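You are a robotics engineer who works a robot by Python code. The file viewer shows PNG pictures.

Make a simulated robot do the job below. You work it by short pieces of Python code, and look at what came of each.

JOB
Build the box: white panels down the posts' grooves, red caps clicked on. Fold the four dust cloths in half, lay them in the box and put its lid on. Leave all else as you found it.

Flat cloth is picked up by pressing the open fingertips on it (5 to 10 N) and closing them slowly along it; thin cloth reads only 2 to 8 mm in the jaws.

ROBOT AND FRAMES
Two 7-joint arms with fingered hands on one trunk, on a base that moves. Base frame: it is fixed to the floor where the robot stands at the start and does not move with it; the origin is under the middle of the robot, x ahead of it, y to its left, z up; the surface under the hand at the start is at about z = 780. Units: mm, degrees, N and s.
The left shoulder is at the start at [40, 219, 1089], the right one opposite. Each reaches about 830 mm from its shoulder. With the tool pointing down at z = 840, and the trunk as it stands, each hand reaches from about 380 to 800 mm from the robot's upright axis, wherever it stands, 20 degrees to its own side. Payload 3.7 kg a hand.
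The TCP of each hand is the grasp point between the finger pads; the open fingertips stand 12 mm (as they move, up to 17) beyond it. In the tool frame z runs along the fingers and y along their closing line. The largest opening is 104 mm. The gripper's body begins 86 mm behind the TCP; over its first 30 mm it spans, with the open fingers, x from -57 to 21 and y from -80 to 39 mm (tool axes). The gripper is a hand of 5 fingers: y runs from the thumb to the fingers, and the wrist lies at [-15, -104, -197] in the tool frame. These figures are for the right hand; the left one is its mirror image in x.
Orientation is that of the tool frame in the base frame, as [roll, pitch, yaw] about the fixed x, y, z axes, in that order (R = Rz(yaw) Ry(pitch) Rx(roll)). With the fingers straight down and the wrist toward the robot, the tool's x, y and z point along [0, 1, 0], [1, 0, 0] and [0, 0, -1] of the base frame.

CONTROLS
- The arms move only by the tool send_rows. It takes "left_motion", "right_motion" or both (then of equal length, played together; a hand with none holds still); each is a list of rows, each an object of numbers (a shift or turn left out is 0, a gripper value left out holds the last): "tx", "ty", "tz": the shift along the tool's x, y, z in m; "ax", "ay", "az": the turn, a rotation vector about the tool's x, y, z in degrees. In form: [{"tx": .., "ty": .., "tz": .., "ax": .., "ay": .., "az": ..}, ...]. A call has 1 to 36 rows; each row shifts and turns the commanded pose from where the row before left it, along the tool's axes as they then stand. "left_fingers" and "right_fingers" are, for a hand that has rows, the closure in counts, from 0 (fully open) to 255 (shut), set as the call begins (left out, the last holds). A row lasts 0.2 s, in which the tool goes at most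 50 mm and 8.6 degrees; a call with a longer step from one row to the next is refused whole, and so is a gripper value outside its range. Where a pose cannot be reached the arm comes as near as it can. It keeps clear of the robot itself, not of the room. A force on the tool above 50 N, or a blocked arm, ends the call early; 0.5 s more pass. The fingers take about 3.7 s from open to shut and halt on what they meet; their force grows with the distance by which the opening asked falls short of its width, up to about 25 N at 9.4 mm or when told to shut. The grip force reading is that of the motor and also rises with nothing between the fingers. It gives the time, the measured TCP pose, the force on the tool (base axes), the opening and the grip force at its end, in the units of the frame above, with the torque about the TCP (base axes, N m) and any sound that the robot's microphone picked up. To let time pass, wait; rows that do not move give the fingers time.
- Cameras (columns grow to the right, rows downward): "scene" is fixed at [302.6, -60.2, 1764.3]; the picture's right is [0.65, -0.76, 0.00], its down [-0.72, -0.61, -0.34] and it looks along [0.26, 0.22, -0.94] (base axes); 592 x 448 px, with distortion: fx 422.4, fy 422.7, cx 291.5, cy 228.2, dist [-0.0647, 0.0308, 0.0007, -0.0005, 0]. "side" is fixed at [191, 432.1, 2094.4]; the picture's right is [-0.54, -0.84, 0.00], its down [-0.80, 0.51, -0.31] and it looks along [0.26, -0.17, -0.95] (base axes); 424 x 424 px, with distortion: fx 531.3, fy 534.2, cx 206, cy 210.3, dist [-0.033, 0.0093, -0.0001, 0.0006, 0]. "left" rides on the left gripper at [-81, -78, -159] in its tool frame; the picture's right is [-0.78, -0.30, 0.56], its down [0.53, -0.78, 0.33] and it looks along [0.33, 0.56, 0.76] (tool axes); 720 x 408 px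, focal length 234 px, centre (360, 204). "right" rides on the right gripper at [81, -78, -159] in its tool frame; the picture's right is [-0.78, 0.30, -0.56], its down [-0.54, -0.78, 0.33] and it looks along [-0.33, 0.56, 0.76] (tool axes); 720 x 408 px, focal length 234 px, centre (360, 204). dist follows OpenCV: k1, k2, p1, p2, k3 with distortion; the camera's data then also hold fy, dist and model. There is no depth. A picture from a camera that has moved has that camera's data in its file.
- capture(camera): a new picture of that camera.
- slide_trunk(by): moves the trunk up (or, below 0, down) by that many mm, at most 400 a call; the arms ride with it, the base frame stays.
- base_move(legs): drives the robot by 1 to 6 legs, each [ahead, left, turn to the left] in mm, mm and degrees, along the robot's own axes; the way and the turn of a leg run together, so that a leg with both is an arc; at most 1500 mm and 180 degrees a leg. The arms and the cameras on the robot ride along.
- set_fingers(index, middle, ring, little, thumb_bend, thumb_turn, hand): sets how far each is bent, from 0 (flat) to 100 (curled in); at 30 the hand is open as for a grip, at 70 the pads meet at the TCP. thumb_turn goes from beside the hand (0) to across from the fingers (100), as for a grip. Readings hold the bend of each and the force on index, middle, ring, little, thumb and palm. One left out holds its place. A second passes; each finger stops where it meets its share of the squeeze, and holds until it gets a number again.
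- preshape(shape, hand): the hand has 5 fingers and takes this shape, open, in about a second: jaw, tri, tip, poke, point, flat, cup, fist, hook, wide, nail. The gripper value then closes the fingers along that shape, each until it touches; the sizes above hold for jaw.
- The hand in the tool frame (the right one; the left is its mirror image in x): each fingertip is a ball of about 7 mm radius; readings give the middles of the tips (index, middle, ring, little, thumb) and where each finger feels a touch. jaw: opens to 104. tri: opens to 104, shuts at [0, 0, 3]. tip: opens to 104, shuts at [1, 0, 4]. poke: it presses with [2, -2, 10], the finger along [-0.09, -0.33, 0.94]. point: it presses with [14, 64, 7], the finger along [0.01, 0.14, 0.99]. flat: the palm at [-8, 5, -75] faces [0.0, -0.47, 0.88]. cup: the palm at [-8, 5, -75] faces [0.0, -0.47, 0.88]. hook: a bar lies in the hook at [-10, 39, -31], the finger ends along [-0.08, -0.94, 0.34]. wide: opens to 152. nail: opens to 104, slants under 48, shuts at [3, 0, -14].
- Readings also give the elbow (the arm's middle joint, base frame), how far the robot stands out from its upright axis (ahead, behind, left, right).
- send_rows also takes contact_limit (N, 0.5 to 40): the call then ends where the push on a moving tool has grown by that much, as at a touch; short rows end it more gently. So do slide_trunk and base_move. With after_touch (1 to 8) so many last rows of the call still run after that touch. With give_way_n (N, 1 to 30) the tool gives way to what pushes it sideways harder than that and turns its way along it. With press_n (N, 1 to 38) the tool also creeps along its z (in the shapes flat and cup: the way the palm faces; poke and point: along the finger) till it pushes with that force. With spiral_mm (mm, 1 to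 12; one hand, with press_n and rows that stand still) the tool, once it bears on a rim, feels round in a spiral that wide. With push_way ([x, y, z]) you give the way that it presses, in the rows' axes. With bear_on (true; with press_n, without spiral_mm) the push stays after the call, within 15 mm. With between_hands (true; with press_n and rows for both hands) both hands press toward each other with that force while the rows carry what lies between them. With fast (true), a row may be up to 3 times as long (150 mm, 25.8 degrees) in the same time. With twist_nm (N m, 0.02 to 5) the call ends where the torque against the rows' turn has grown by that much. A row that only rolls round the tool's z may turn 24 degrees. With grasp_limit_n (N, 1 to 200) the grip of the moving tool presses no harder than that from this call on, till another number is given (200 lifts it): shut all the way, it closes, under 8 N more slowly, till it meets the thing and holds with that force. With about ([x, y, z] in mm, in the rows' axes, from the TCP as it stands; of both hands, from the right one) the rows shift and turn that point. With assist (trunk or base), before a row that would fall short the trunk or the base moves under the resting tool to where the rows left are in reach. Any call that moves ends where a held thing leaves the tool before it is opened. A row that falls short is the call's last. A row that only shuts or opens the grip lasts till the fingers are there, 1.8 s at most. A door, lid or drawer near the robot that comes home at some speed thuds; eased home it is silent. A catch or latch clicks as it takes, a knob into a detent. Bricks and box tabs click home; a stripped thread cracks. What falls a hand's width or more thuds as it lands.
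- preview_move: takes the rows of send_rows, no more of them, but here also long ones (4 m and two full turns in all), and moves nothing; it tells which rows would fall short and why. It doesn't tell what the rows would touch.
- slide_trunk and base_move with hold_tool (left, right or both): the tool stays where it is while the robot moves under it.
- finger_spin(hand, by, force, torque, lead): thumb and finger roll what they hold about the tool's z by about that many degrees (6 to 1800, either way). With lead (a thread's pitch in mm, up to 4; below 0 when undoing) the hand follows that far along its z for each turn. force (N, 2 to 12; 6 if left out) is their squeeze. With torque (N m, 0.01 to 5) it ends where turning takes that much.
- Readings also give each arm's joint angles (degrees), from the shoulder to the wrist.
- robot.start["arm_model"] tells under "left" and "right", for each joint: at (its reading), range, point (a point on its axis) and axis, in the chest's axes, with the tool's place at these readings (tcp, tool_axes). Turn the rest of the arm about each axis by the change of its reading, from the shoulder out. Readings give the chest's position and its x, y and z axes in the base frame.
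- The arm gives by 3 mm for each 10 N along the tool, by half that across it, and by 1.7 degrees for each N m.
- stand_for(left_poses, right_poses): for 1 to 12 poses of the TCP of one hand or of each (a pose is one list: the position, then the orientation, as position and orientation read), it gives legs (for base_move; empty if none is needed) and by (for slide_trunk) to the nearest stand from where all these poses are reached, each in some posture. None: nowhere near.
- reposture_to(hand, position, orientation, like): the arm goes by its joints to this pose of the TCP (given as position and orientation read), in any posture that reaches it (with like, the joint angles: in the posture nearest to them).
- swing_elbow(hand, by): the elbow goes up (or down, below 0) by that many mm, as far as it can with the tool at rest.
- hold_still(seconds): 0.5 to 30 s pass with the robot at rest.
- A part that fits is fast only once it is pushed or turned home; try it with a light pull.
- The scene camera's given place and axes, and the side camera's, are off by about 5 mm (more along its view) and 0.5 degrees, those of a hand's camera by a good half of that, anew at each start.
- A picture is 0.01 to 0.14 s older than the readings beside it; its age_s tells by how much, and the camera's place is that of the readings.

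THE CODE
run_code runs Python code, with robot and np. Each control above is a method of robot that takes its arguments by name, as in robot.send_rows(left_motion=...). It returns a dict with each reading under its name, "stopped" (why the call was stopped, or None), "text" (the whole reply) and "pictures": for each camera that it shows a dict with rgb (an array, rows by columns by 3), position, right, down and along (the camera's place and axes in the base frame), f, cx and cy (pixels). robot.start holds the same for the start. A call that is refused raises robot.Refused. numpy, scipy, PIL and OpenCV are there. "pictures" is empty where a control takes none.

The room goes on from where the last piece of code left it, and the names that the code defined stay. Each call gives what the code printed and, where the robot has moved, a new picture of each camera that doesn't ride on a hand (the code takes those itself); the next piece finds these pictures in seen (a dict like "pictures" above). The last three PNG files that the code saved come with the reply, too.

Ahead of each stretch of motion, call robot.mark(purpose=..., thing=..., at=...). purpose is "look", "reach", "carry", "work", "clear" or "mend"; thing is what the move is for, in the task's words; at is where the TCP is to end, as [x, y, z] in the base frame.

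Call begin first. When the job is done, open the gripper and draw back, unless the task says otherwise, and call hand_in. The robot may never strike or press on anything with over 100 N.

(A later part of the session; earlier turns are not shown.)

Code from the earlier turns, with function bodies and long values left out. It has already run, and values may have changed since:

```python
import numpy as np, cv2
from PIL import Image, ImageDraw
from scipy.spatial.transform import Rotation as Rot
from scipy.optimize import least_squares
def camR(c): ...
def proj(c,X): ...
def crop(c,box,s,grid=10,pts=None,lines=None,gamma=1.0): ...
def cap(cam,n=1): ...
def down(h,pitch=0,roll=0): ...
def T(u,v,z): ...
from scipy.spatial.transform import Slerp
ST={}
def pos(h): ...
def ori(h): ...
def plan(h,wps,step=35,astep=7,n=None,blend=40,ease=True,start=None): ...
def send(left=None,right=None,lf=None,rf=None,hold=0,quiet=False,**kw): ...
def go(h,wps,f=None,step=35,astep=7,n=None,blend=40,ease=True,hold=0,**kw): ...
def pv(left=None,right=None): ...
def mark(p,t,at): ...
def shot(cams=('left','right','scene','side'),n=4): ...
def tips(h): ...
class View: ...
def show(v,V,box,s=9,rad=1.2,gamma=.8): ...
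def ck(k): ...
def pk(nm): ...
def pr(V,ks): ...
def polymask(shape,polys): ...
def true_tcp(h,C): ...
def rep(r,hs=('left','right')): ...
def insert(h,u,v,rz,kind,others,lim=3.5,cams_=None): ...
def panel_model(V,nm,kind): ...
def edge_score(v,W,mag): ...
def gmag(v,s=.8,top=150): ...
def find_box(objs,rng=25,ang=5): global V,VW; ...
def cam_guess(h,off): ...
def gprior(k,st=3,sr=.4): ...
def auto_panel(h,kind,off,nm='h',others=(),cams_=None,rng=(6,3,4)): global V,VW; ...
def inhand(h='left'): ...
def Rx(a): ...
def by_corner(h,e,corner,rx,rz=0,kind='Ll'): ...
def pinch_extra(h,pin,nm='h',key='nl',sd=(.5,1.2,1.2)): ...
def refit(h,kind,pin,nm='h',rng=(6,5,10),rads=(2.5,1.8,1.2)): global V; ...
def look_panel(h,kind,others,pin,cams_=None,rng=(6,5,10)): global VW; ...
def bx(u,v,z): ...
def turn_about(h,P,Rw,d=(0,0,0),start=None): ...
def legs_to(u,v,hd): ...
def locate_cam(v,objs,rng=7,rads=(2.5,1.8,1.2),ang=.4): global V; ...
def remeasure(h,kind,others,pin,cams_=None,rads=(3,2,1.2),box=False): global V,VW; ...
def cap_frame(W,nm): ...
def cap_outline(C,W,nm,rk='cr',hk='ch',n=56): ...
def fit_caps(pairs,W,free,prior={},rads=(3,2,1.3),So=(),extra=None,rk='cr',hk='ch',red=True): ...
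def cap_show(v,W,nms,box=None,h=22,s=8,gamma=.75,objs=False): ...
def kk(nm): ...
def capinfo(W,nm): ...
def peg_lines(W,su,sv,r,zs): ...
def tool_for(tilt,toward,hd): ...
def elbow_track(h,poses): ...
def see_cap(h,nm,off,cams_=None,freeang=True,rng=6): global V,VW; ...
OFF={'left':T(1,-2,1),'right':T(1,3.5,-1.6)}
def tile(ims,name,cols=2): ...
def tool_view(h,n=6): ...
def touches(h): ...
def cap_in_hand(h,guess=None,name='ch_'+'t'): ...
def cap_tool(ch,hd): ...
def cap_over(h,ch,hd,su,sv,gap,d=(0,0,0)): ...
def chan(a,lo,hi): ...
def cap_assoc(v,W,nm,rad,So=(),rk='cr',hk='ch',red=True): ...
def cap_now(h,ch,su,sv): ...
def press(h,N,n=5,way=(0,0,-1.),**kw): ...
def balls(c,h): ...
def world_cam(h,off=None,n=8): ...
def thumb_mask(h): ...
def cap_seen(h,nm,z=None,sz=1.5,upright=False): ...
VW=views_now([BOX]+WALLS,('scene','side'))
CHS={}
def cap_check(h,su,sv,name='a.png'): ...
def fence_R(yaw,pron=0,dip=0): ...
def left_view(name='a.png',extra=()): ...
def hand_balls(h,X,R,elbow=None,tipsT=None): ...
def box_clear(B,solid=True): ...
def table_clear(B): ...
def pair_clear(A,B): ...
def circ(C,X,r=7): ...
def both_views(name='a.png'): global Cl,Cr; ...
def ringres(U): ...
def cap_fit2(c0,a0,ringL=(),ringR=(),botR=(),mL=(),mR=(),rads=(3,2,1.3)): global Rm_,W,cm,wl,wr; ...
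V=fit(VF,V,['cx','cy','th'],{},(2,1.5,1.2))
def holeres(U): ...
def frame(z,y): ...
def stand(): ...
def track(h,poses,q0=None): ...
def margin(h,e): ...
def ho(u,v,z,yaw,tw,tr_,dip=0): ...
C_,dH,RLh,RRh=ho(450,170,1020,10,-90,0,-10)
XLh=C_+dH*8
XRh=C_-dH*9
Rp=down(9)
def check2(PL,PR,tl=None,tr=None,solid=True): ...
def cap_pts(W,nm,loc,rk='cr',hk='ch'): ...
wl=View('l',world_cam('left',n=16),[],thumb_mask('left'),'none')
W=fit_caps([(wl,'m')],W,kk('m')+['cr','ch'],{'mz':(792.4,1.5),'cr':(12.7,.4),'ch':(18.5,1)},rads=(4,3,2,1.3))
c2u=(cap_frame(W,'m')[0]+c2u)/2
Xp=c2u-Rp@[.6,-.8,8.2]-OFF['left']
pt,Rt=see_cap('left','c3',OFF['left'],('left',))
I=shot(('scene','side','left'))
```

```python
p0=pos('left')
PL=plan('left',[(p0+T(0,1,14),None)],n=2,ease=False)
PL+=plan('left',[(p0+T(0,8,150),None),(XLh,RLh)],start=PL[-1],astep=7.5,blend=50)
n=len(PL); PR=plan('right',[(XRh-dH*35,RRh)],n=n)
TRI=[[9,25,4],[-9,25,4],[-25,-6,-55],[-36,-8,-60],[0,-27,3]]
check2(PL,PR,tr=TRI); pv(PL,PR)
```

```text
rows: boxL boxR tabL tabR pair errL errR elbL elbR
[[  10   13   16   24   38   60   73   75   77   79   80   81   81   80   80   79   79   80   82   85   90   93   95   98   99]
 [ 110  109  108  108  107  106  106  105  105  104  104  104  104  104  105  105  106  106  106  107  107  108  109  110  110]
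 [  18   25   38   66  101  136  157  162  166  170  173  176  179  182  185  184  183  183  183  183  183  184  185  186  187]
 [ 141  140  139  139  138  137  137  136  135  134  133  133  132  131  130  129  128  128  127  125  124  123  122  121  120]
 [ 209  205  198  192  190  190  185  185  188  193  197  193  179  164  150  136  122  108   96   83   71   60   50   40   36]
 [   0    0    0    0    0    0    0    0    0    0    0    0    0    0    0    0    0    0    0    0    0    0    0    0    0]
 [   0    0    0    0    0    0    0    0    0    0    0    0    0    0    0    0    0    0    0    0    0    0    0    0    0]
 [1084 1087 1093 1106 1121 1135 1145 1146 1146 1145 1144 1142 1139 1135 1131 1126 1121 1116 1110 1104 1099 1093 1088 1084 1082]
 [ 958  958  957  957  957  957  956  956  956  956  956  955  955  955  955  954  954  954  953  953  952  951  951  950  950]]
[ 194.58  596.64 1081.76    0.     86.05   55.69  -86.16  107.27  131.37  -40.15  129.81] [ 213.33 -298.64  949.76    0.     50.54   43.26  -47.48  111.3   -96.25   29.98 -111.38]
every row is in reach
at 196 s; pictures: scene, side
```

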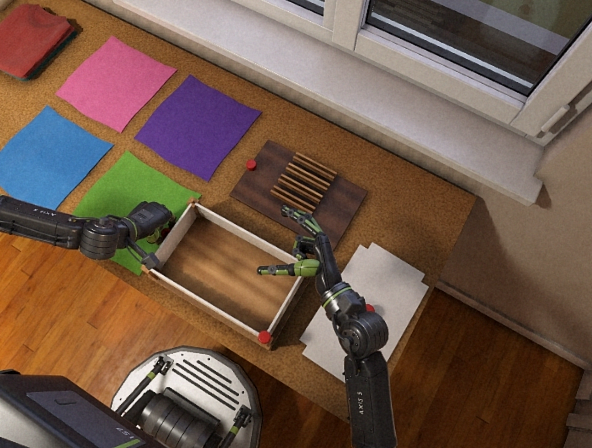

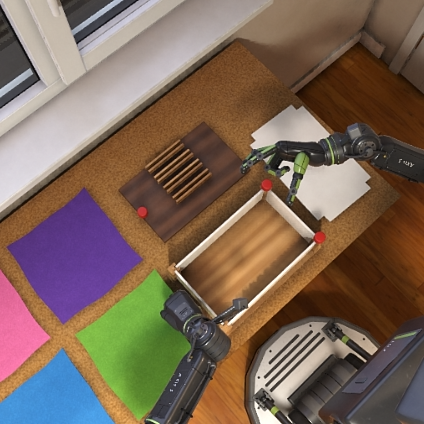

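```python
mark('mend','red cap',XLh)
r=send(PL,PR,rf=160); print(ST['left_fingertips'],ST['right_fingertips'])
I=shot(('left','right'),8)
tile([crop(I['left'],(290,180,430,320),6,gamma=.7),crop(I['right'],(280,180,420,320),6,gamma=.7)],'a.png')
```

```text
t=201.7 left p=[ 416.8  245.9 1018.5] uv=[450.14 177.67] head=-73.29 z=[0.322, -0.931, 0.172] F=[0.2, 0.3, -0.6] M=[-0.09, -0.03, -0.05] w=19.1 gf=4.3 ff=[4.8, 0.0, 0.0, 0.2, 4.8, 0.0] q=[87.3, 55.6, -86.8, 107.4, 131.7, -40.2, 130.6]
t=201.7 right p=[ 432.5  196.2 1027.1] uv=[457.87 126.13] head=18.90 z=[-0.319, 0.931, -0.177] F=[-0.2, 0.3, -0.6] M=[0.07, -0.12, 0.12] w=39.3 gf=0.1 ff=[0.0, 0.1, 0.0, 0.1, 0.0, 0.1] q=[51.3, 44.0, -47.9, 111.8, -95.9, 29.7, -111.0]
  > left_touch: [[-1.8, 12.6, 3.6], -, -, -, [-0.3, -12.9, 3.5]]
  > left joints allow a turn about the tool's z of: [30.0, -80.0]
  > right joints allow a turn about the tool's z of: [360.0, -10.0]
  elbow left [ 196.01  597.7  1082.  ]
  elbow right [ 211.55 -300.8   952.  ]
[[-0.5, 16.3, 4.0], [9.1, -3.6, -56.5], [25.0, -5.2, -64.1], [37.2, -6.4, -69.3], [-1.3, -18.9, 2.2]] [[8.1, 26.6, 4.9], [-9.0, 26.6, 3.8], [-25.1, -7.1, -55.1], [-37.4, -7.8, -61.9], [0.0, -26.8, 2.9]]
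at 202 s; pictures: scene, side, a.png
```

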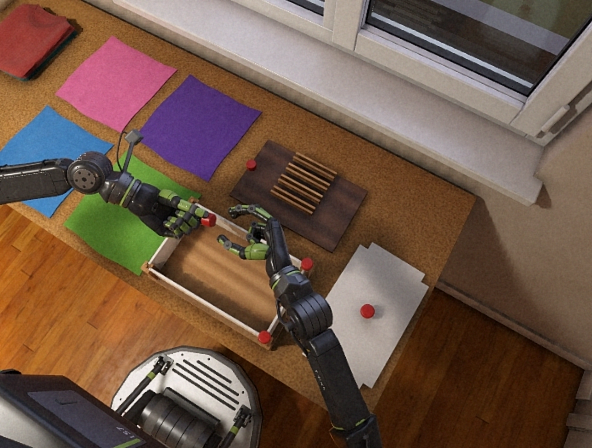

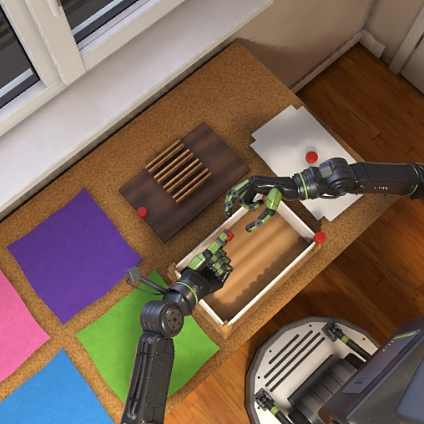

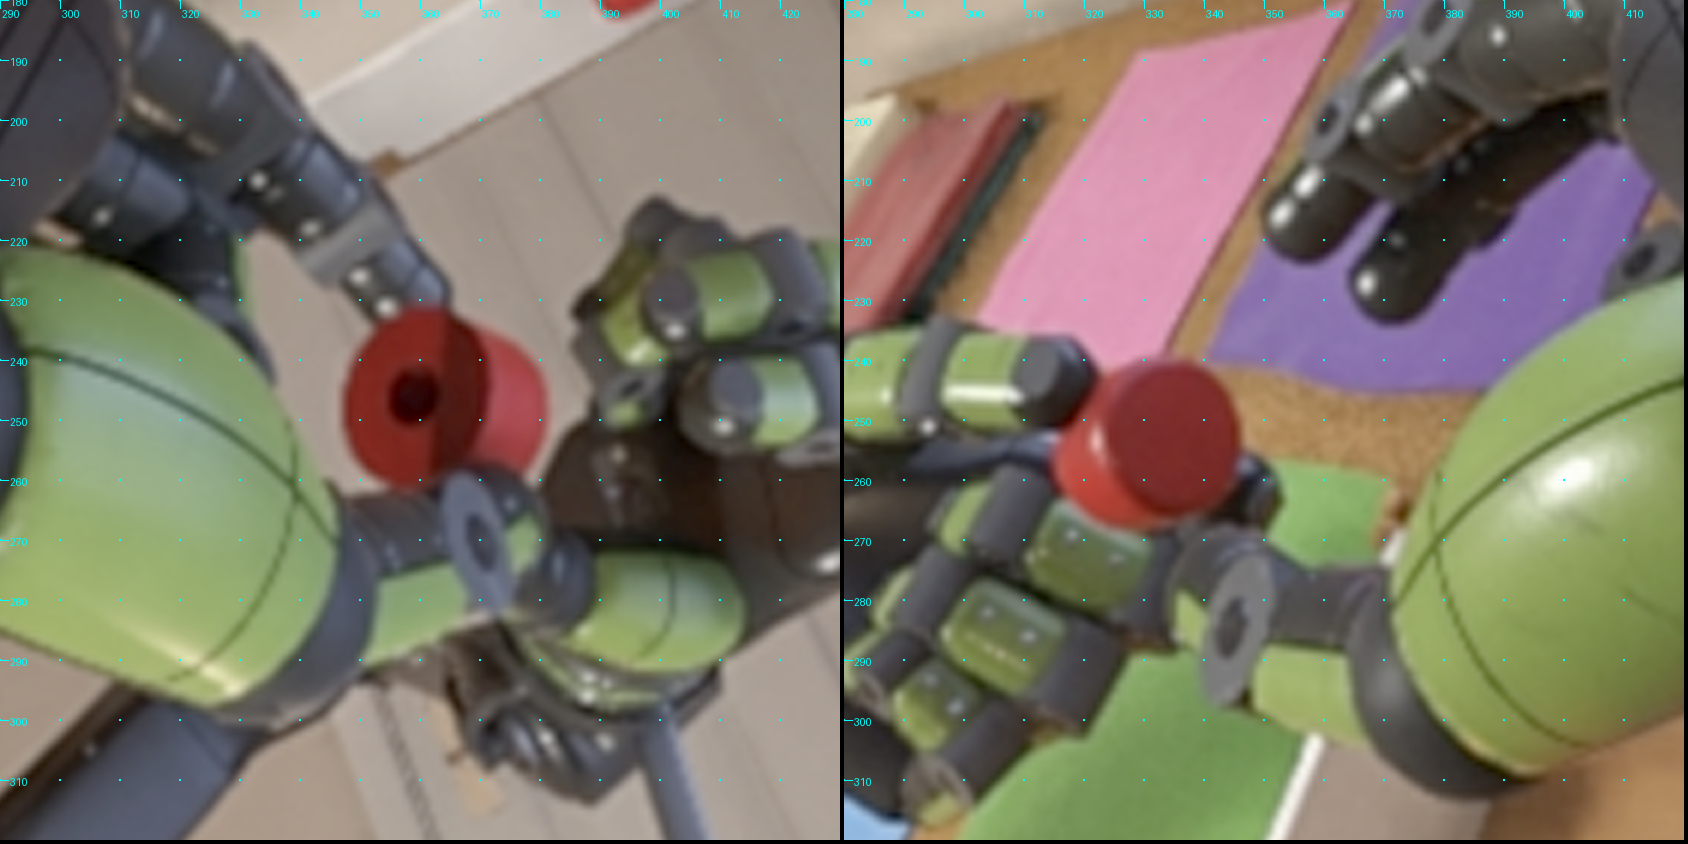

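```python
Fm=np.diag([1.,-1,-1])
def cam_in(h,ref,n=12):
    """camera of hand h in the (z-flipped) tool frame of hand ref"""
    c=world_cam(h,np.zeros(3),n); Rr=Fm@ori(ref).T
    c['position']=Rr@(c['position']-pos(ref))
    for k in('right','down','along'): c[k]=Rr@c[k]
    return c
def tips_in(h,ref): return (tips(h)-pos(ref))@ori(ref)@Fm
cR=cam_in('right','right');cL=cam_in('left','right')
wR=View('r',cR,[],polymask((408,720),[[(312,240),(320,240),(322,243),(318,248),(312,251)],[(333,270),(338,266),(345,266),(345,280)]]),'none');wR.ring=True
wL=View('l',cL,[],polymask((408,720),[[(358,263),(366,258),(374,257),(382,262),(382,280),(358,280)]]),'dl')
W={k:V[k] for k in('cr','ch','cb','rb')};W.update(cb2=.25,ch=18.5,cr=12.65);W.update({k:0. for k in ck('dl')})
g=(pos('left')+ori('left')@[0,-1,7.8]-pos('right'))@ori('right')@Fm; W.update(zip(kk('k'),[*g,0,0])); print(g)
# start from the blob centres
pR=np.array([330,254.]);pL=np.array([364.5,247.5])
def init(x):
    U=dict(W);U.update(zip(kk('k')[:3]+ck('dl')[:3],x)); c=np.array(x[:3])
    return np.r_[proj(wR.C(U),c)-pR,proj(wL.C(U),c)-pL,np.array(x[3:])/4,(c-(g+camR(cL).T@x[3:]))/1.]
s=least_squares(init,np.r_[g,0,0,0]); W.update(zip(kk('k')[:3]+ck('dl')[:3],s.x)); print(s.x)
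tl=tips_in('left','right')[[0,4]]; tr=tips_in('right','right')[[0,1,4]]
tt=np.linspace(0,2*np.pi,360)
def ex(U):
    cc,R=cap_frame(U,'k'); sh=wL.C(U)['position']-cL['position']; d=(tl+sh-cc)@R
    o=list((np.hypot(d[:,0],d[:,1])-U['cr']-5.2)/.7)
    o+=list((proj(wL.C(U),cc-R[:,2]*U['ch']/2)-(358.8,245.7))/.25)
    p=proj(wL.C(U),cap_pts(U,'k',np.c_[tt,-np.ones(360),np.full(360,-.8)]))
    o+=[np.linalg.norm(p-q,axis=1).min()/.3 for q in[(371.5,245),(370.8,240),(370.8,251),(368.6,236)]]
    return o
W=fit_caps([(wR,'k'),(wL,'k')],W,kk('k')+ck('dl')[:3]+['cr','ch','cb'],{**{k:(0,4) for k in ck('dl')[:3]},'cr':(12.65,.2),'ch':(18.5,1),'cb':(2,1)},rads=(3,2,1.3,1.3),extra=ex)
pr(W,kk('k')+ck('dl')[:3]+['cr','ch','cb'])
cc,R=cap_frame(W,'k'); sh=wL.C(W)['position']-cL['position']; print('cap in right tool',Fm@cc,(Fm@R[:,2]).round(3),'left tips axial',((tl+sh-cc)@R).round(1))
def with_circ(w,X,im,box,s):
    d=ImageDraw.Draw(im)
    for x in X: q=(proj(w.C(W),np.array(circ(w.C(W),x)))-box[:2])*s; d.line([tuple(p) for p in q],fill=(0,255,255))
    return im
b1=(295,215,375,295);b2=(340,215,420,295)
tile([with_circ(wR,tl+sh,cap_show(wR,W,'k',box=b1,s=11),b1,11),with_circ(wL,tr,cap_show(wL,W,'k',box=b2,s=11),b2,11)],'a.png')
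```

```text
[  1.72  -1.27 -45.  ]
[  2.47  -0.52 -45.76  -0.27   0.68  -0.71]
n [61, 56] rms 0.73
kx=2.86±0.53  ky=-0.02±0.52  kz=-42.39±1.34  kax=-0.00±0.01  kay=-0.01±0.01  dl_c0=1.65±0.49  dl_c1=2.00±1.26  dl_c2=1.67±1.68  cr=12.54±0.08  ch=17.81±0.61  cb=2.48±0.80
cap in right tool [ 2.86  0.02 42.39] [-0.    0.01 -1.  ] left tips axial [[-17.3  -1.3  -3.6]
 [ 17.9  -2.4  -5.3]]
at 202 s; pictures: a.png
```

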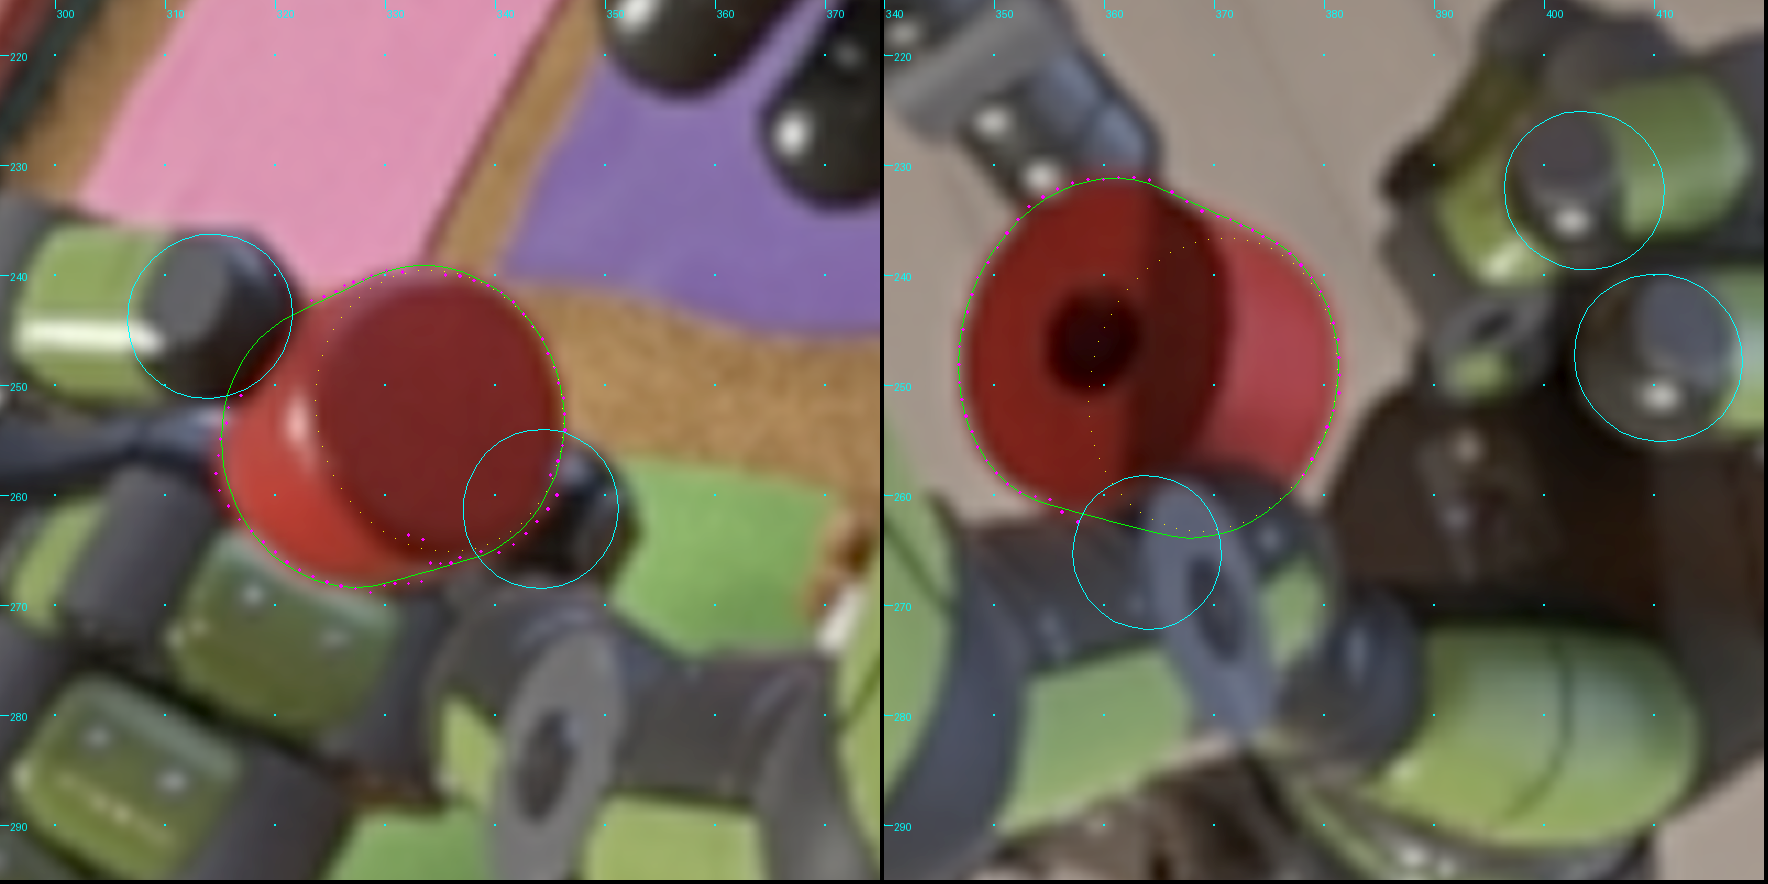

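```python
V.update(cr=12.55,ch=18.,cb=2.5,cb2=.25,rb=.6)
W0=dict(W)
Xr=pos('right')+ori('right')@(Fm@cc-[0,-1.2,8.6]); mark('mend','red cap',Xr); p_before=pos('right');R_before=ori('right'); cw=p_before+R_before@Fm@cc
go('right',[(Xr-ori('right')[:,2]*14,None)],n=3,quiet=True)
r=go('right',[(Xr,None)],n=4,ease=False,contact_limit=2)
cR=cam_in('right','right');cL=cam_in('left','right')
wR=View('r',cR,[],thumb_mask('right')|polymask((408,720),[[(325,232),(340,232),(342,237),(338,245),(325,248)]]),'none');wR.ring=True
wL=View('l',cL,[],polymask((408,720),[[(358,263),(366,258),(374,257),(382,262),(382,280),(358,280)],[(372,225),(395,225),(395,255),(378,255),(372,238)]]),'dl')
W.update(zip(kk('k')[:3],(cw-pos('right'))@ori('right')@Fm)); tl=tips_in('left','right')[[0,4]]; tr=tips_in('right','right')[[0,1,4]]
print('expected',Fm@cap_frame(W,'k')[0])
W=fit_caps([(wR,'k'),(wL,'k')],W,kk('k')+ck('dl')[:3],{k:(W0[k],1) for k in ck('dl')[:3]},rads=(3,2,1.3,1.3),extra=ex)
cc,R=cap_frame(W,'k'); sh=wL.C(W)['position']-cL['position']; print('cap in right tool',Fm@cc,(Fm@R[:,2]).round(3),'right tips',((tr-cc)@R).round(1))
b1=(310,205,400,295);b2=(325,205,415,295)
tile([with_circ(wR,tl+sh,cap_show(wR,W,'k',box=b1,s=10),b1,10),with_circ(wL,tr,cap_show(wL,W,'k',box=b2,s=10),b2,10)],'a.png')
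```

```text
t=204.0 right p=[ 422.3  228.6 1024.1] uv=[452.86 159.72] head=18.90 z=[-0.319, 0.931, -0.177] F=[-0.3, 0.4, -0.5] M=[0.05, -0.11, 0.09] w=39.3 gf=0.1 ff=[0.0, 0.0, 0.1, 0.0, 0.1, 0.1] q=[51.8, 39.1, -49.7, 112.3, -106.8, 30.4, -102.1]
  > left_touch: [[-1.9, 11.7, 3.8], -, -, -, [-0.5, -12.6, 2.8]]
  > right joints allow a turn about the tool's z of: [360.0, -10.0]
  elbow right [ 226.15 -278.91  942.  ]
expected [-0.2  -0.82  8.43]
n [62, 39] rms 0.8
cap in right tool [ 0.59 -2.05  7.64] [ 0.    0.01 -1.  ] right tips [[  7.5 -28.6   3.1]
 [ -9.6 -28.6   4.2]
 [ -0.6  24.8   4.4]]
at 204 s; pictures: scene, side, a.png
```

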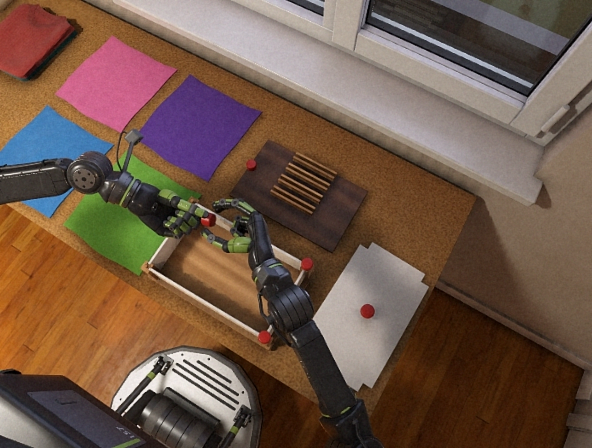

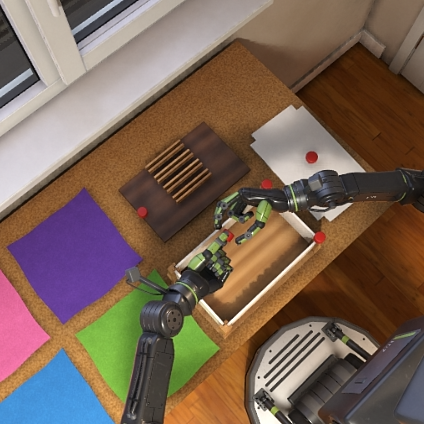

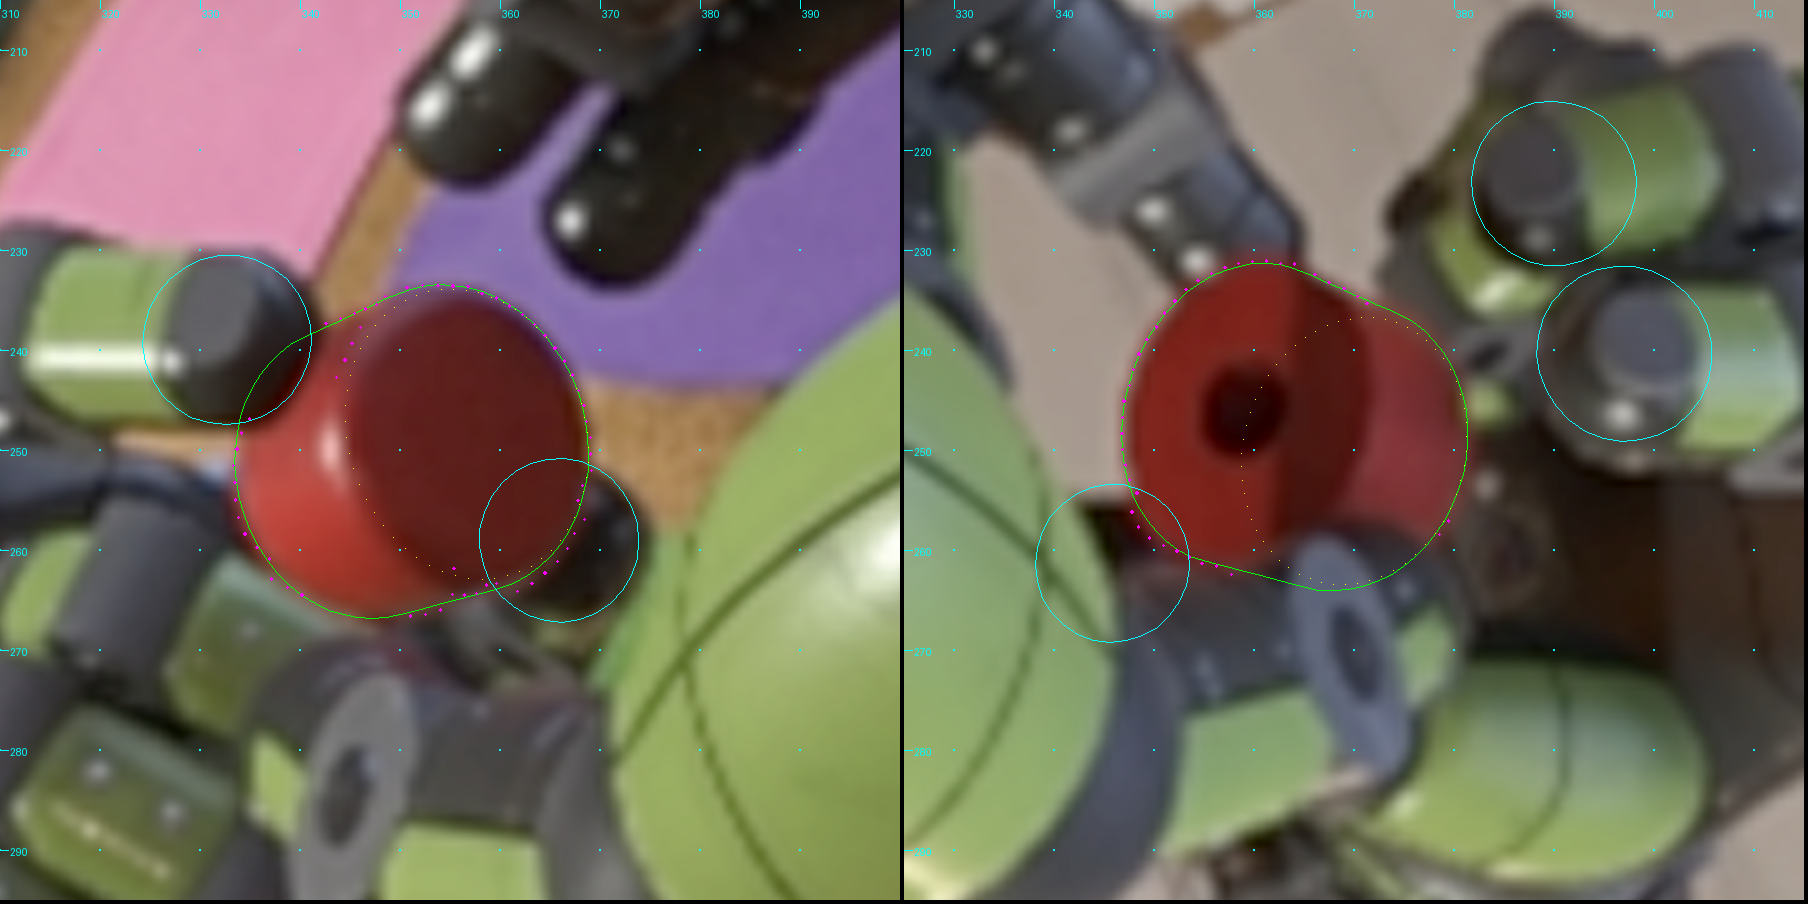

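```python
r=send(right=[(pos('right')-ori('right')[:,2]*1.1,ori('right'))],rf=255,hold=6,grasp_limit_n=14); print(ST['right_fingertips'],ST['left_finger forces'],ST['left_force'])
I=shot(('left','right'),6)
tile([crop(I['left'],(325,205,415,295),9,gamma=.7),crop(I['right'],(310,205,400,295),9,gamma=.7)],'a.png')
```

```text
t=205.9 right p=[ 423.2  227.8 1023.7] uv=[453.63 158.79] head=18.90 z=[-0.319, 0.931, -0.177] F=[0.3, 0.8, -0.3] M=[0.05, -0.12, 0.11] w=18.2 gf=9.4 ff=[4.0, 4.2, 0.0, 0.0, 7.6, 0.1] q=[51.8, 39.2, -49.7, 112.2, -106.6, 30.3, -102.4]
  > left_mean force: [0.02, 0.14, -0.47]
  > left_touch: [[-1.2, 11.4, 4.1], -, -, -, [0.5, -12.4, 2.9]]
  > right_mean force: [-0.12, 0.53, -0.41]
  > right_touch: [[5.3, 9.5, 4.1], [-6.1, 10.5, 3.4], -, -, [-0.6, -13.9, 2.9]]
  > right joints allow a turn about the tool's z of: [360.0, -10.0]
  elbow right [ 226.  -279.9  943.1]
[[7.8, 15.0, 4.5], [-9.0, 13.9, 3.7], [-23.9, -7.6, -59.4], [-36.4, -7.5, -65.6], [0.0, -19.9, 3.1]] [4.9, 0.0, 0.1, 0.0, 4.4, 0.0] [-0.2, -0.1, -0.8]
at 206 s; pictures: scene, side, a.png
```

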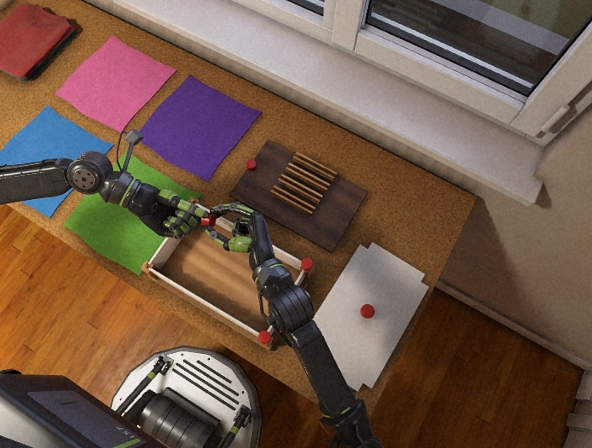

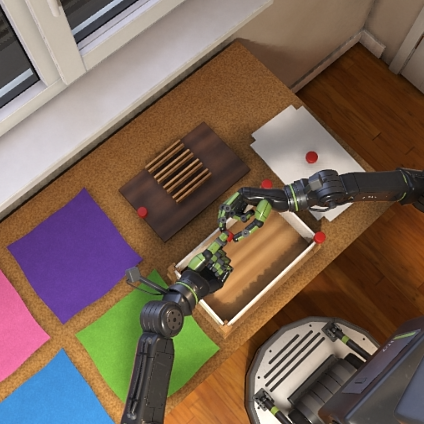

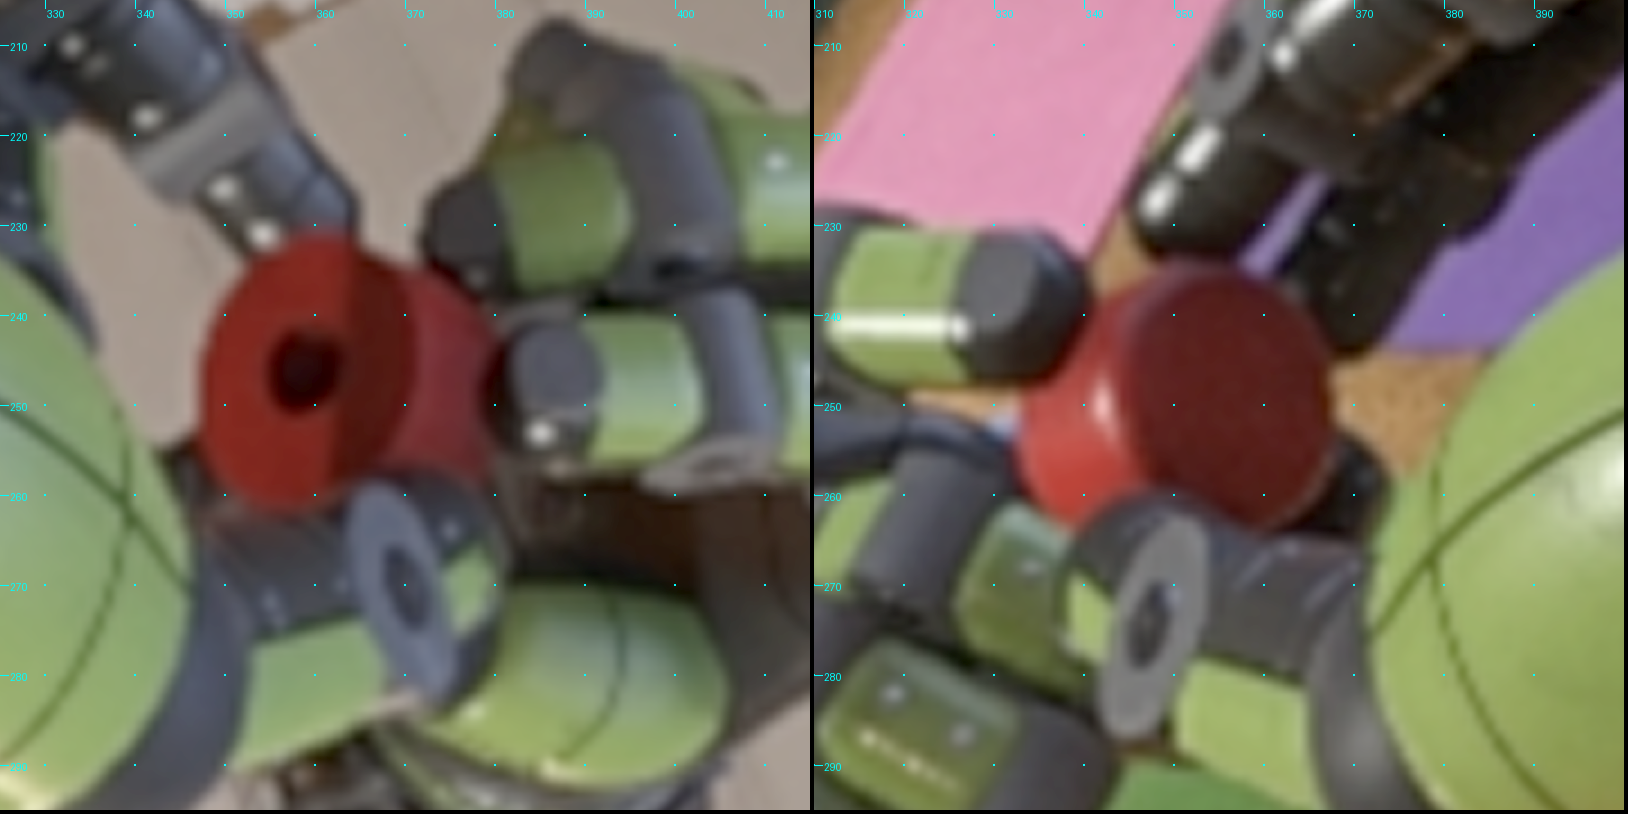

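```python
mark('clear','red cap',pos('left'))
r=send(left=[(pos('left'),ori('left'))],lf=150); print(ST['right_fingertips'],ST['right_finger forces'])
cR=cam_in('right','right');cL=cam_in('left','right')
wR=View('r',cR,[],thumb_mask('right'),'none');wR.ring=True
wL=View('l',cL,[],polymask((408,720),[[(371,225),(395,225),(395,262),(377,258),(377,243),(371,237)]]),'dl')
tr=tips_in('right','right')[[0,1,4]]
imL=cL['rgb'].astype(float); sub=imL[236:256,349:369,0]; wgt=np.clip(np.percentile(sub,40)*.6-sub,0,None); yy,xx=np.mgrid[236:256,349:369]; hole=np.array([(wgt*xx).sum(),(wgt*yy).sum()])/wgt.sum(); print(hole)
def ex2(U):
    cc,R=cap_frame(U,'k'); d=(tr-cc)@R
    return list((np.hypot(d[:,0],d[:,1])-U['cr']-U['rt'])/.7)+list((proj(wL.C(U),cc-R[:,2]*U['ch']/2)-hole)/.3)
W.update(rt=5.2,cr=12.55,ch=18.,cb=2.5)
W=fit_caps([(wR,'k'),(wL,'k')],W,kk('k')+ck('dl')[:3]+['rt'],{**{k:(W[k],1) for k in ck('dl')[:3]},'rt':(5.3,.7)},rads=(3,2,1.3,1.3),extra=ex2); pr(W,kk('k')+['rt'])
cc,R=cap_frame(W,'k'); CHS['right']=(Fm@cc,Fm@R[:,2]); print('cap in right tool',Fm@cc,(Fm@R[:,2]).round(3),'right tips',((tr-cc)@R).round(1))
_ci=cap_in_hand
def cap_in_hand(h,guess):
    w=View('t',cam_in(h,h,8),[],thumb_mask(h),'none'); w.ring=True
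    W={k:V[k] for k in('cr','ch','cb','cb2','rb')}; c0=Fm@guess[0];a0=Fm@guess[1]; W.update(zip(kk('k'),[*c0,a0[0]/a0[2],a0[1]/a0[2]])); W['rt']=5.3
    tb=tips_in(h,h)[[0,1,4]]
    def ex(U):
        cc,R=cap_frame(U,'k'); d=(tb-cc)@R; return (np.hypot(d[:,0],d[:,1])-U['cr']-U['rt'])/.7
    W=fit_caps([(w,'k')],W,kk('k')+['rt'],{'rt':(5.3,1.),'kz':(W['kz'],2.5)},rads=(4,3,2,1.3),extra=ex)
    cc,R=cap_frame(W,'k'); a=Fm@R[:,2]; print('cap in tool',Fm@cc,'axis',a.round(3).tolist(),'tilt %.1f'%np.degrees(np.arccos(-a[2])),'rt %.1f'%W['rt'],'underside',Fm@cc-a*V['ch']/2,'tips along axis',((tb-cc)@R)[:,2])
    return (Fm@cc,a),cap_show(w,W,'k',h=30,s=10)
print('two views: underside',CHS['right'][0]-CHS['right'][1]*9)
c1v,im=cap_in_hand('right',CHS['right'])
b1=(325,220,385,280);b2=(335,215,395,275)
tile([cap_show(wR,W,'k',box=b1,s=10),with_circ(wL,tr,cap_show(wL,W,'k',box=b2,s=10),b2,10),im],'a.png',3)
```

```text
t=207.9 left p=[ 416.4  245.8 1018.3] uv=[449.73 177.63] head=-72.82 z=[0.32, -0.932, 0.172] F=[0.5, 0.1, -0.3] M=[-0.05, 0.01, -0.09] w=42.2 gf=0.1 ff=[0.1, 0.0, 0.0, 0.0, 0.0, 0.1] q=[87.3, 55.6, -86.8, 107.5, 131.6, -40.2, 130.6]
  > left_mean force: [0.19, 0.11, -0.43]
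  > right_mean force: [-0.24, 0.56, -0.48]
  > right_touch: [[5.5, 9.9, 2.1], [-6.3, 9.5, 4.2], -, -, [-0.2, -14.1, 2.9]]
  > left joints allow a turn about the tool's z of: [30.0, -80.0]
  elbow left [ 196.01  597.7  1082.  ]
[[8.9, 13.7, 3.3], [-8.3, 14.1, 3.6], [-25.3, -4.8, -66.2], [-37.0, -5.5, -70.9], [0.0, -19.9, 3.1]] [4.1, 5.0, 0.1, 0.0, 8.5, 0.0]
[359.4  246.54]
n [59, 48] rms 0.78
kx=0.90±0.23  ky=2.47±0.27  kz=-8.16±0.50  kax=0.05±0.01  kay=0.02±0.02  rt=5.54±0.35
cap in right tool [ 0.9  -2.47  8.16] [ 0.05 -0.02 -1.  ] right tips [[  7.8 -16.3   4.9]
 [ -9.4 -16.6   3.8]
 [ -1.1  17.3   5.4]]
two views: underside [ 0.46 -2.29 17.14]
n [59] rms 0.78
cap in tool [ 1.17 -2.79  7.63] axis [0.068, -0.044, -0.997] tilt 4.6 rt 5.7 underside [ 0.56 -2.4  16.6 ] tips along axis [4.11 2.64 5.19]
at 208 s; pictures: scene, side, a.png
```

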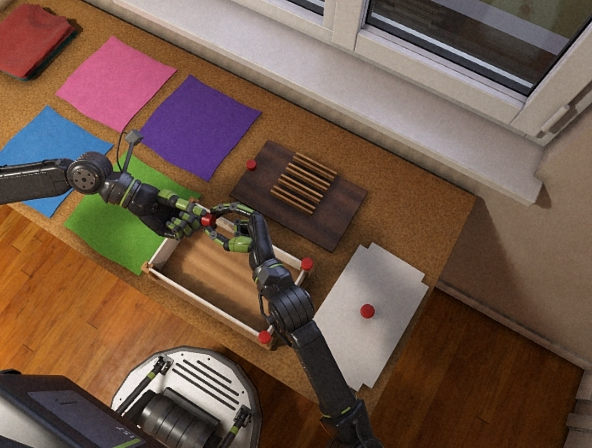

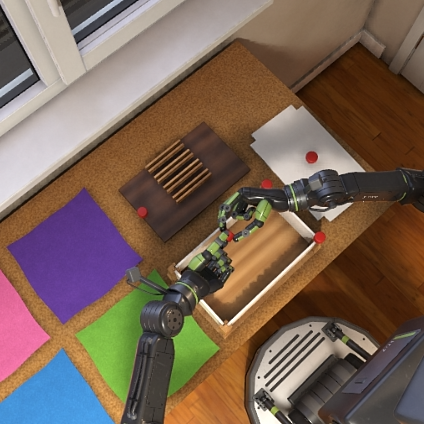

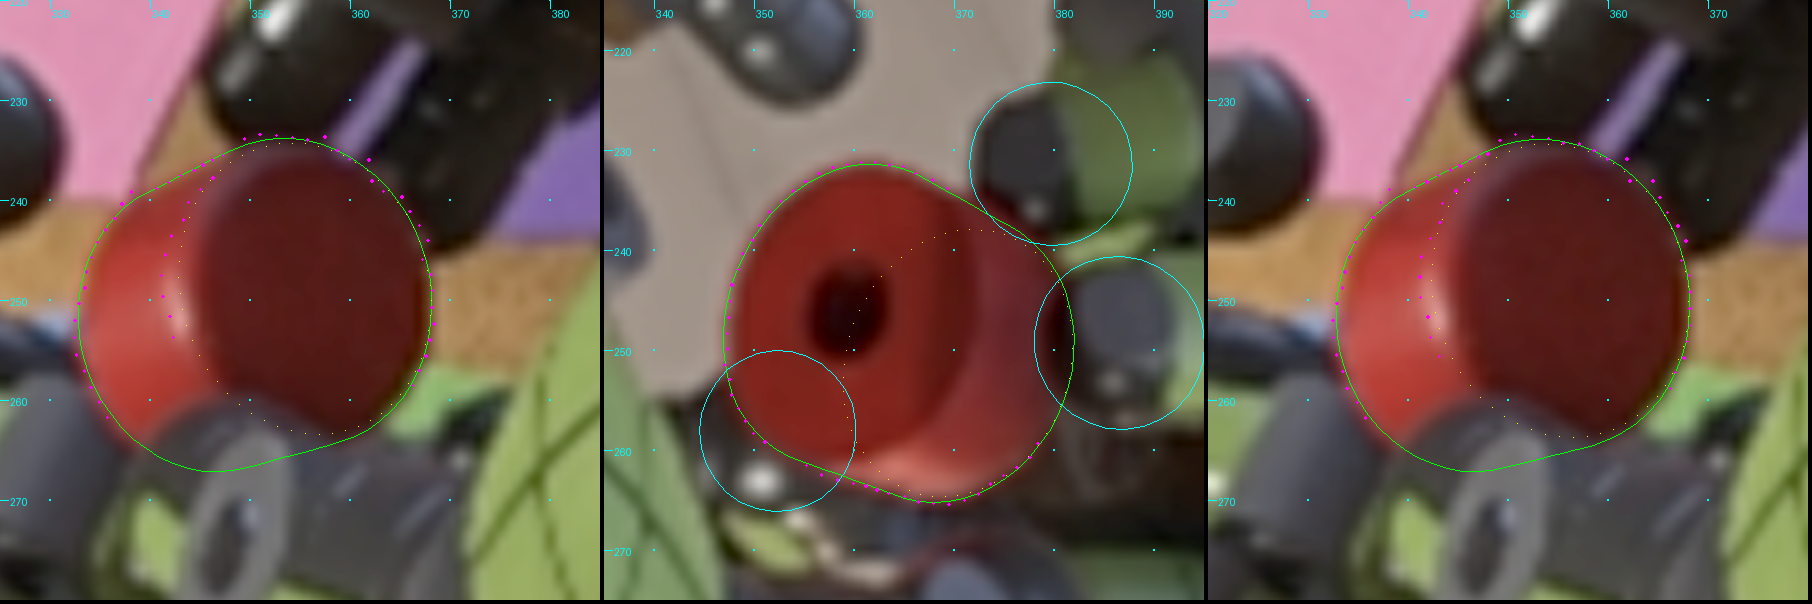

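```python
a=np.array([.04,-.02,-1]);CHS['right']=(np.array([.85,-2.45,8.1]),a/np.linalg.norm(a))
OFF['right']=T(1,2,0)
c1=cap_frame(V,'c1')[0].copy(); c1[2]=796.3
for hdR,hdL in((45,0),(30,-30)):
    XR,RR=cap_over('right',CHS['right'],hdR,-1,1,26); RL=down(hdL); XL=c1+[0,0,95]
    pl=pos('left');zl=ori('left')[:,2]
    PL=plan('left',[(pl-zl*55,None),(T(600,310,1010),None if 0 else Slerp([0,1],Rot.from_matrix([ori('left'),RL]))(.65).as_matrix()),(XL,RL)],astep=7.8,blend=[25,60]); n=len(PL)
    PR=[(pos('right'),ori('right'))]*3+plan('right',[(XR+T(0,-70,70),Slerp([0,1],Rot.from_matrix([ori('right'),RR]))(.8).as_matrix()),(XR,RR)],n=n-3,blend=60)
    print(n); check2(PL,PR)
```

```text
21
rows: boxL boxR tabL tabR pair errL errR elbL elbR
[[  90   84   72   69   69   73   79   89   97  104  112  120  128  127  122  116  110  110  116  124  127]
 [ 101  101  101  104  110  117  119  121  122  121  118  115  111  107  104   96   79   56   35   19   12]
 [ 177  173  172  174  177  181  185  190  195  201  202  202  201  198  188  174  157  140  123  109  102]
 [ 109  109  109  111  117  124  131  139  147  156  166  177  188  195  191  187  176  159  141  126  119]
 [  19   42   56   56   59   67   74   83   95  110  126  141  155  169  187  166  143  120   93   71   61]
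 [   0    0    0    0    0    0    0    0    0    0    0    0    0    0    0    0    0    0    0    0    0]
 [   0    0    0    0    0    0    0    0    0    0    0    0    0    0    0    0    0    0    0    0    0]
 [1080 1076 1076 1081 1086 1092 1098 1105 1113 1121 1128 1134 1138 1141 1140 1136 1130 1123 1115 1108 1104]
 [ 942  942  942  945  952  960  968  977  986  996 1005 1016 1027 1038 1050 1061 1068 1070 1071 1072 1072]]
[ 316.07  406.85 1104.07    0.     92.84   14.11  -98.41   45.78   81.68  -52.39   26.87] [ 331.08  -77.42 1071.58    0.     86.15    1.44  -83.89  109.33 -125.11   84.05 -106.76]
23
rows: boxL boxR tabL tabR pair errL errR elbL elbR
[[  90   83   72   68   68   72   77   84   91  101  108  115  122  129  126  122  117  113  111  114  121  129  132]
 [ 101  101  101  104  109  116  118  120  121  123  120  117  114  111  107  104  100   90   70   50   32   18   12]
 [ 177  173  172  173  176  179  181  184  188  193  198  204  204  203  201  194  183  169  153  138  122  109  102]
 [ 109  109  109  111  115  121  127  134  141  149  158  168  178  189  195  192  188  182  168  153  138  125  119]
 [  19   43   56   57   59   65   74   82   91  103  118  133  148  161  173  176  144  119   93   68   45   29   23]
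 [   0    0    0    0    0    0    0    0    0    0    0    0    0    0    0    0    0    0    0    0    0    0    0]
 [   0    0    0    0    0    0    0    0    0    0    0    0    0    0    0    0    0    0    0    0    0    0    0]
 [1080 1076 1074 1075 1076 1079 1082 1087 1092 1098 1105 1112 1118 1123 1126 1128 1126 1121 1113 1105 1096 1089 1085]
 [ 942  942  942  944  950  957  964  972  980  989  998 1007 1018 1028 1039 1050 1061 1071 1073 1075 1075 1075 1075]]
[ 320.5   381.48 1084.97    0.     88.46    9.49  -84.34   26.01  101.3   -57.61  -28.54] [ 328.99  -53.79 1075.06    0.     86.8    -2.83  -84.63  108.15 -127.18   93.82  -91.55]
at 208 s; pictures: none, as the robot has not moved
```

```python
hdR,hdL=58,2
XR,RR=cap_over('right',CHS['right'],hdR,-1,1,24); RL=down(hdL); XL=c1+[0,0,95]
def mixR(A,B,s): return Slerp([0,1],Rot.from_matrix([A,B]))(s).as_matrix()
PL=plan('left',[(pl-zl*55,None),(T(600,310,1010),mixR(ori('left'),RL,.65)),(XL,RL)],astep=7.8,blend=[25,60]); n=len(PL)
PR=[(pos('right'),ori('right'))]*3+plan('right',[(XR+T(0,-70,70),mixR(ori('right'),RR,.8)),(XR,RR)],n=n-3,blend=60)
check2(PL,PR); pv(PL,PR)
print(max(np.degrees(Rot.from_matrix(a[1].T@b[1]).magnitude()) for a,b in zip(PR,PR[1:])))
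```

```text
rows: boxL boxR tabL tabR pair errL errR elbL elbR
[[  90   84   72   69   69   73   79   89   97  104  112  120  127  127  122  116  110  110  116  124  128]
 [ 101  101  101  104  109  116  118  120  121  121  118  114  111  107  102   95   80   56   33   17   10]
 [ 177  173  172  174  177  181  185  190  195  200  202  202  201  198  188  174  157  140  123  109  102]
 [ 109  109  109  111  117  124  131  139  147  155  164  174  184  194  190  186  176  158  139  125  117]
 [  19   42   55   56   59   66   73   81   93  107  122  137  152  167  186  164  142  119  100   84   72]
 [   0    0    0    0    0    0    0    0    0    0    0    0    0    0    0    0    0    0    0    0    0]
 [   0    0    0    0    0    0    0    0    0    0    0    0    0    0    0    0    0    0    0    0    0]
 [1080 1076 1076 1081 1086 1092 1099 1106 1114 1122 1129 1135 1139 1142 1141 1137 1131 1124 1117 1110 1106]
 [ 942  942  942  945  952  960  968  977  985  994 1003 1013 1023 1033 1044 1054 1062 1064 1065 1065 1066]]
[ 316.26  405.55 1105.76    0.     93.21   13.86  -99.31   46.13   80.74  -52.74   30.01] [ 331.2   -93.86 1065.54    0.     85.01    4.4   -83.05  108.69 -121.32   76.12 -121.65]
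every row is in reach
5.3842047776212905
at 208 s; pictures: scene, side
```

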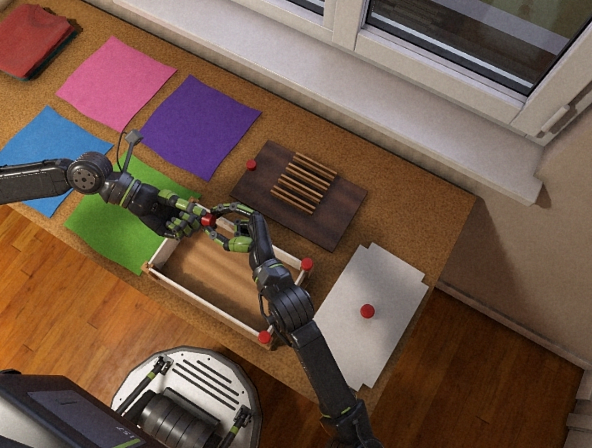

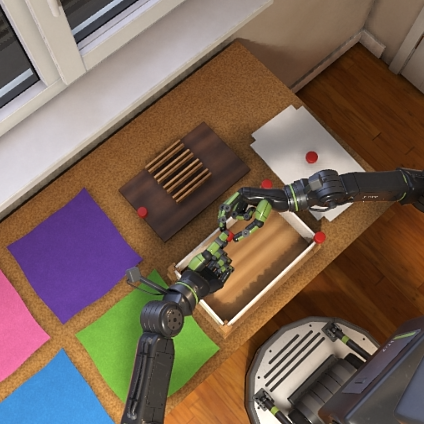

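```python
mark('carry','red cap',XR)
r=send(PL,PR)
c_=cap_check('right',-1,1)
show(VW[0],V,(200,100,460,408),3.5).save('b.png')
```

```text
t=213.3 left p=[633.3 349.6 891.2] uv=[680.19 246.23] head=1.90 z=[-0.0, 0.002, -1.0] F=[0.1, -0.2, -0.2] M=[0.02, -0.01, 0.02] w=42.2 gf=0.1 ff=[0.1, 0.0, 0.1, 0.1, 0.0, 0.0] q=[94.4, 14.3, -100.7, 47.6, 81.2, -52.6, 31.2]
t=213.3 right p=[276.7 330.2 905.9] uv=[324.95 282.85] head=57.83 z=[-0.041, 0.007, -0.999] F=[-0.1, 0.2, -0.3] M=[-0.02, -0.02, -0.01] w=19.1 gf=9.7 ff=[3.7, 5.6, 0.1, 0.0, 8.7, 0.0] q=[85.5, 4.6, -83.0, 109.5, -121.5, 76.3, -120.9]
  > right_touch: [[6.4, 9.2, 3.7], [-6.0, 9.9, 4.1], -, -, [0.6, -13.8, 2.3]]
  > left joints allow a turn about the tool's z of: [30.0, -40.0]
  > right joints allow a turn about the tool's z of: [70.0, -30.0]
  elbow left [ 315.91  408.61 1109.1 ]
  elbow right [ 330.21  -93.71 1066.9 ]
  underside rel. post (box axes) [ 1.12  0.47 23.71] axis [-0.004, -0.002, 1.0]
n [52] rms 0.53
cap in tool [-0.12 -2.26  8.07] axis [-0.029, 0.154, -0.988] tilt 9.0 rt 5.3 underside [ 0.14 -3.64 16.96] tips along axis [6.56 6.52 2.68]
n [139] rms 0.4
right true-told UV [-0.17  2.78 -0.01] [-0.09  0.23  0.15]
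cap in tool (world model) [-289.71   51.62  101.9 ]
  underside rel. post (box axes) [-0.69  0.03 23.85] axis [0.164, 0.08, 0.983]
[[7.4, 15.7, 4.0], [-8.6, 13.7, 4.2], [-24.9, -3.4, -64.7], [-37.0, -5.5, -70.9], [0.6, -19.2, 2.7]]
at 213 s; pictures: scene, side, a.png, b.png
```

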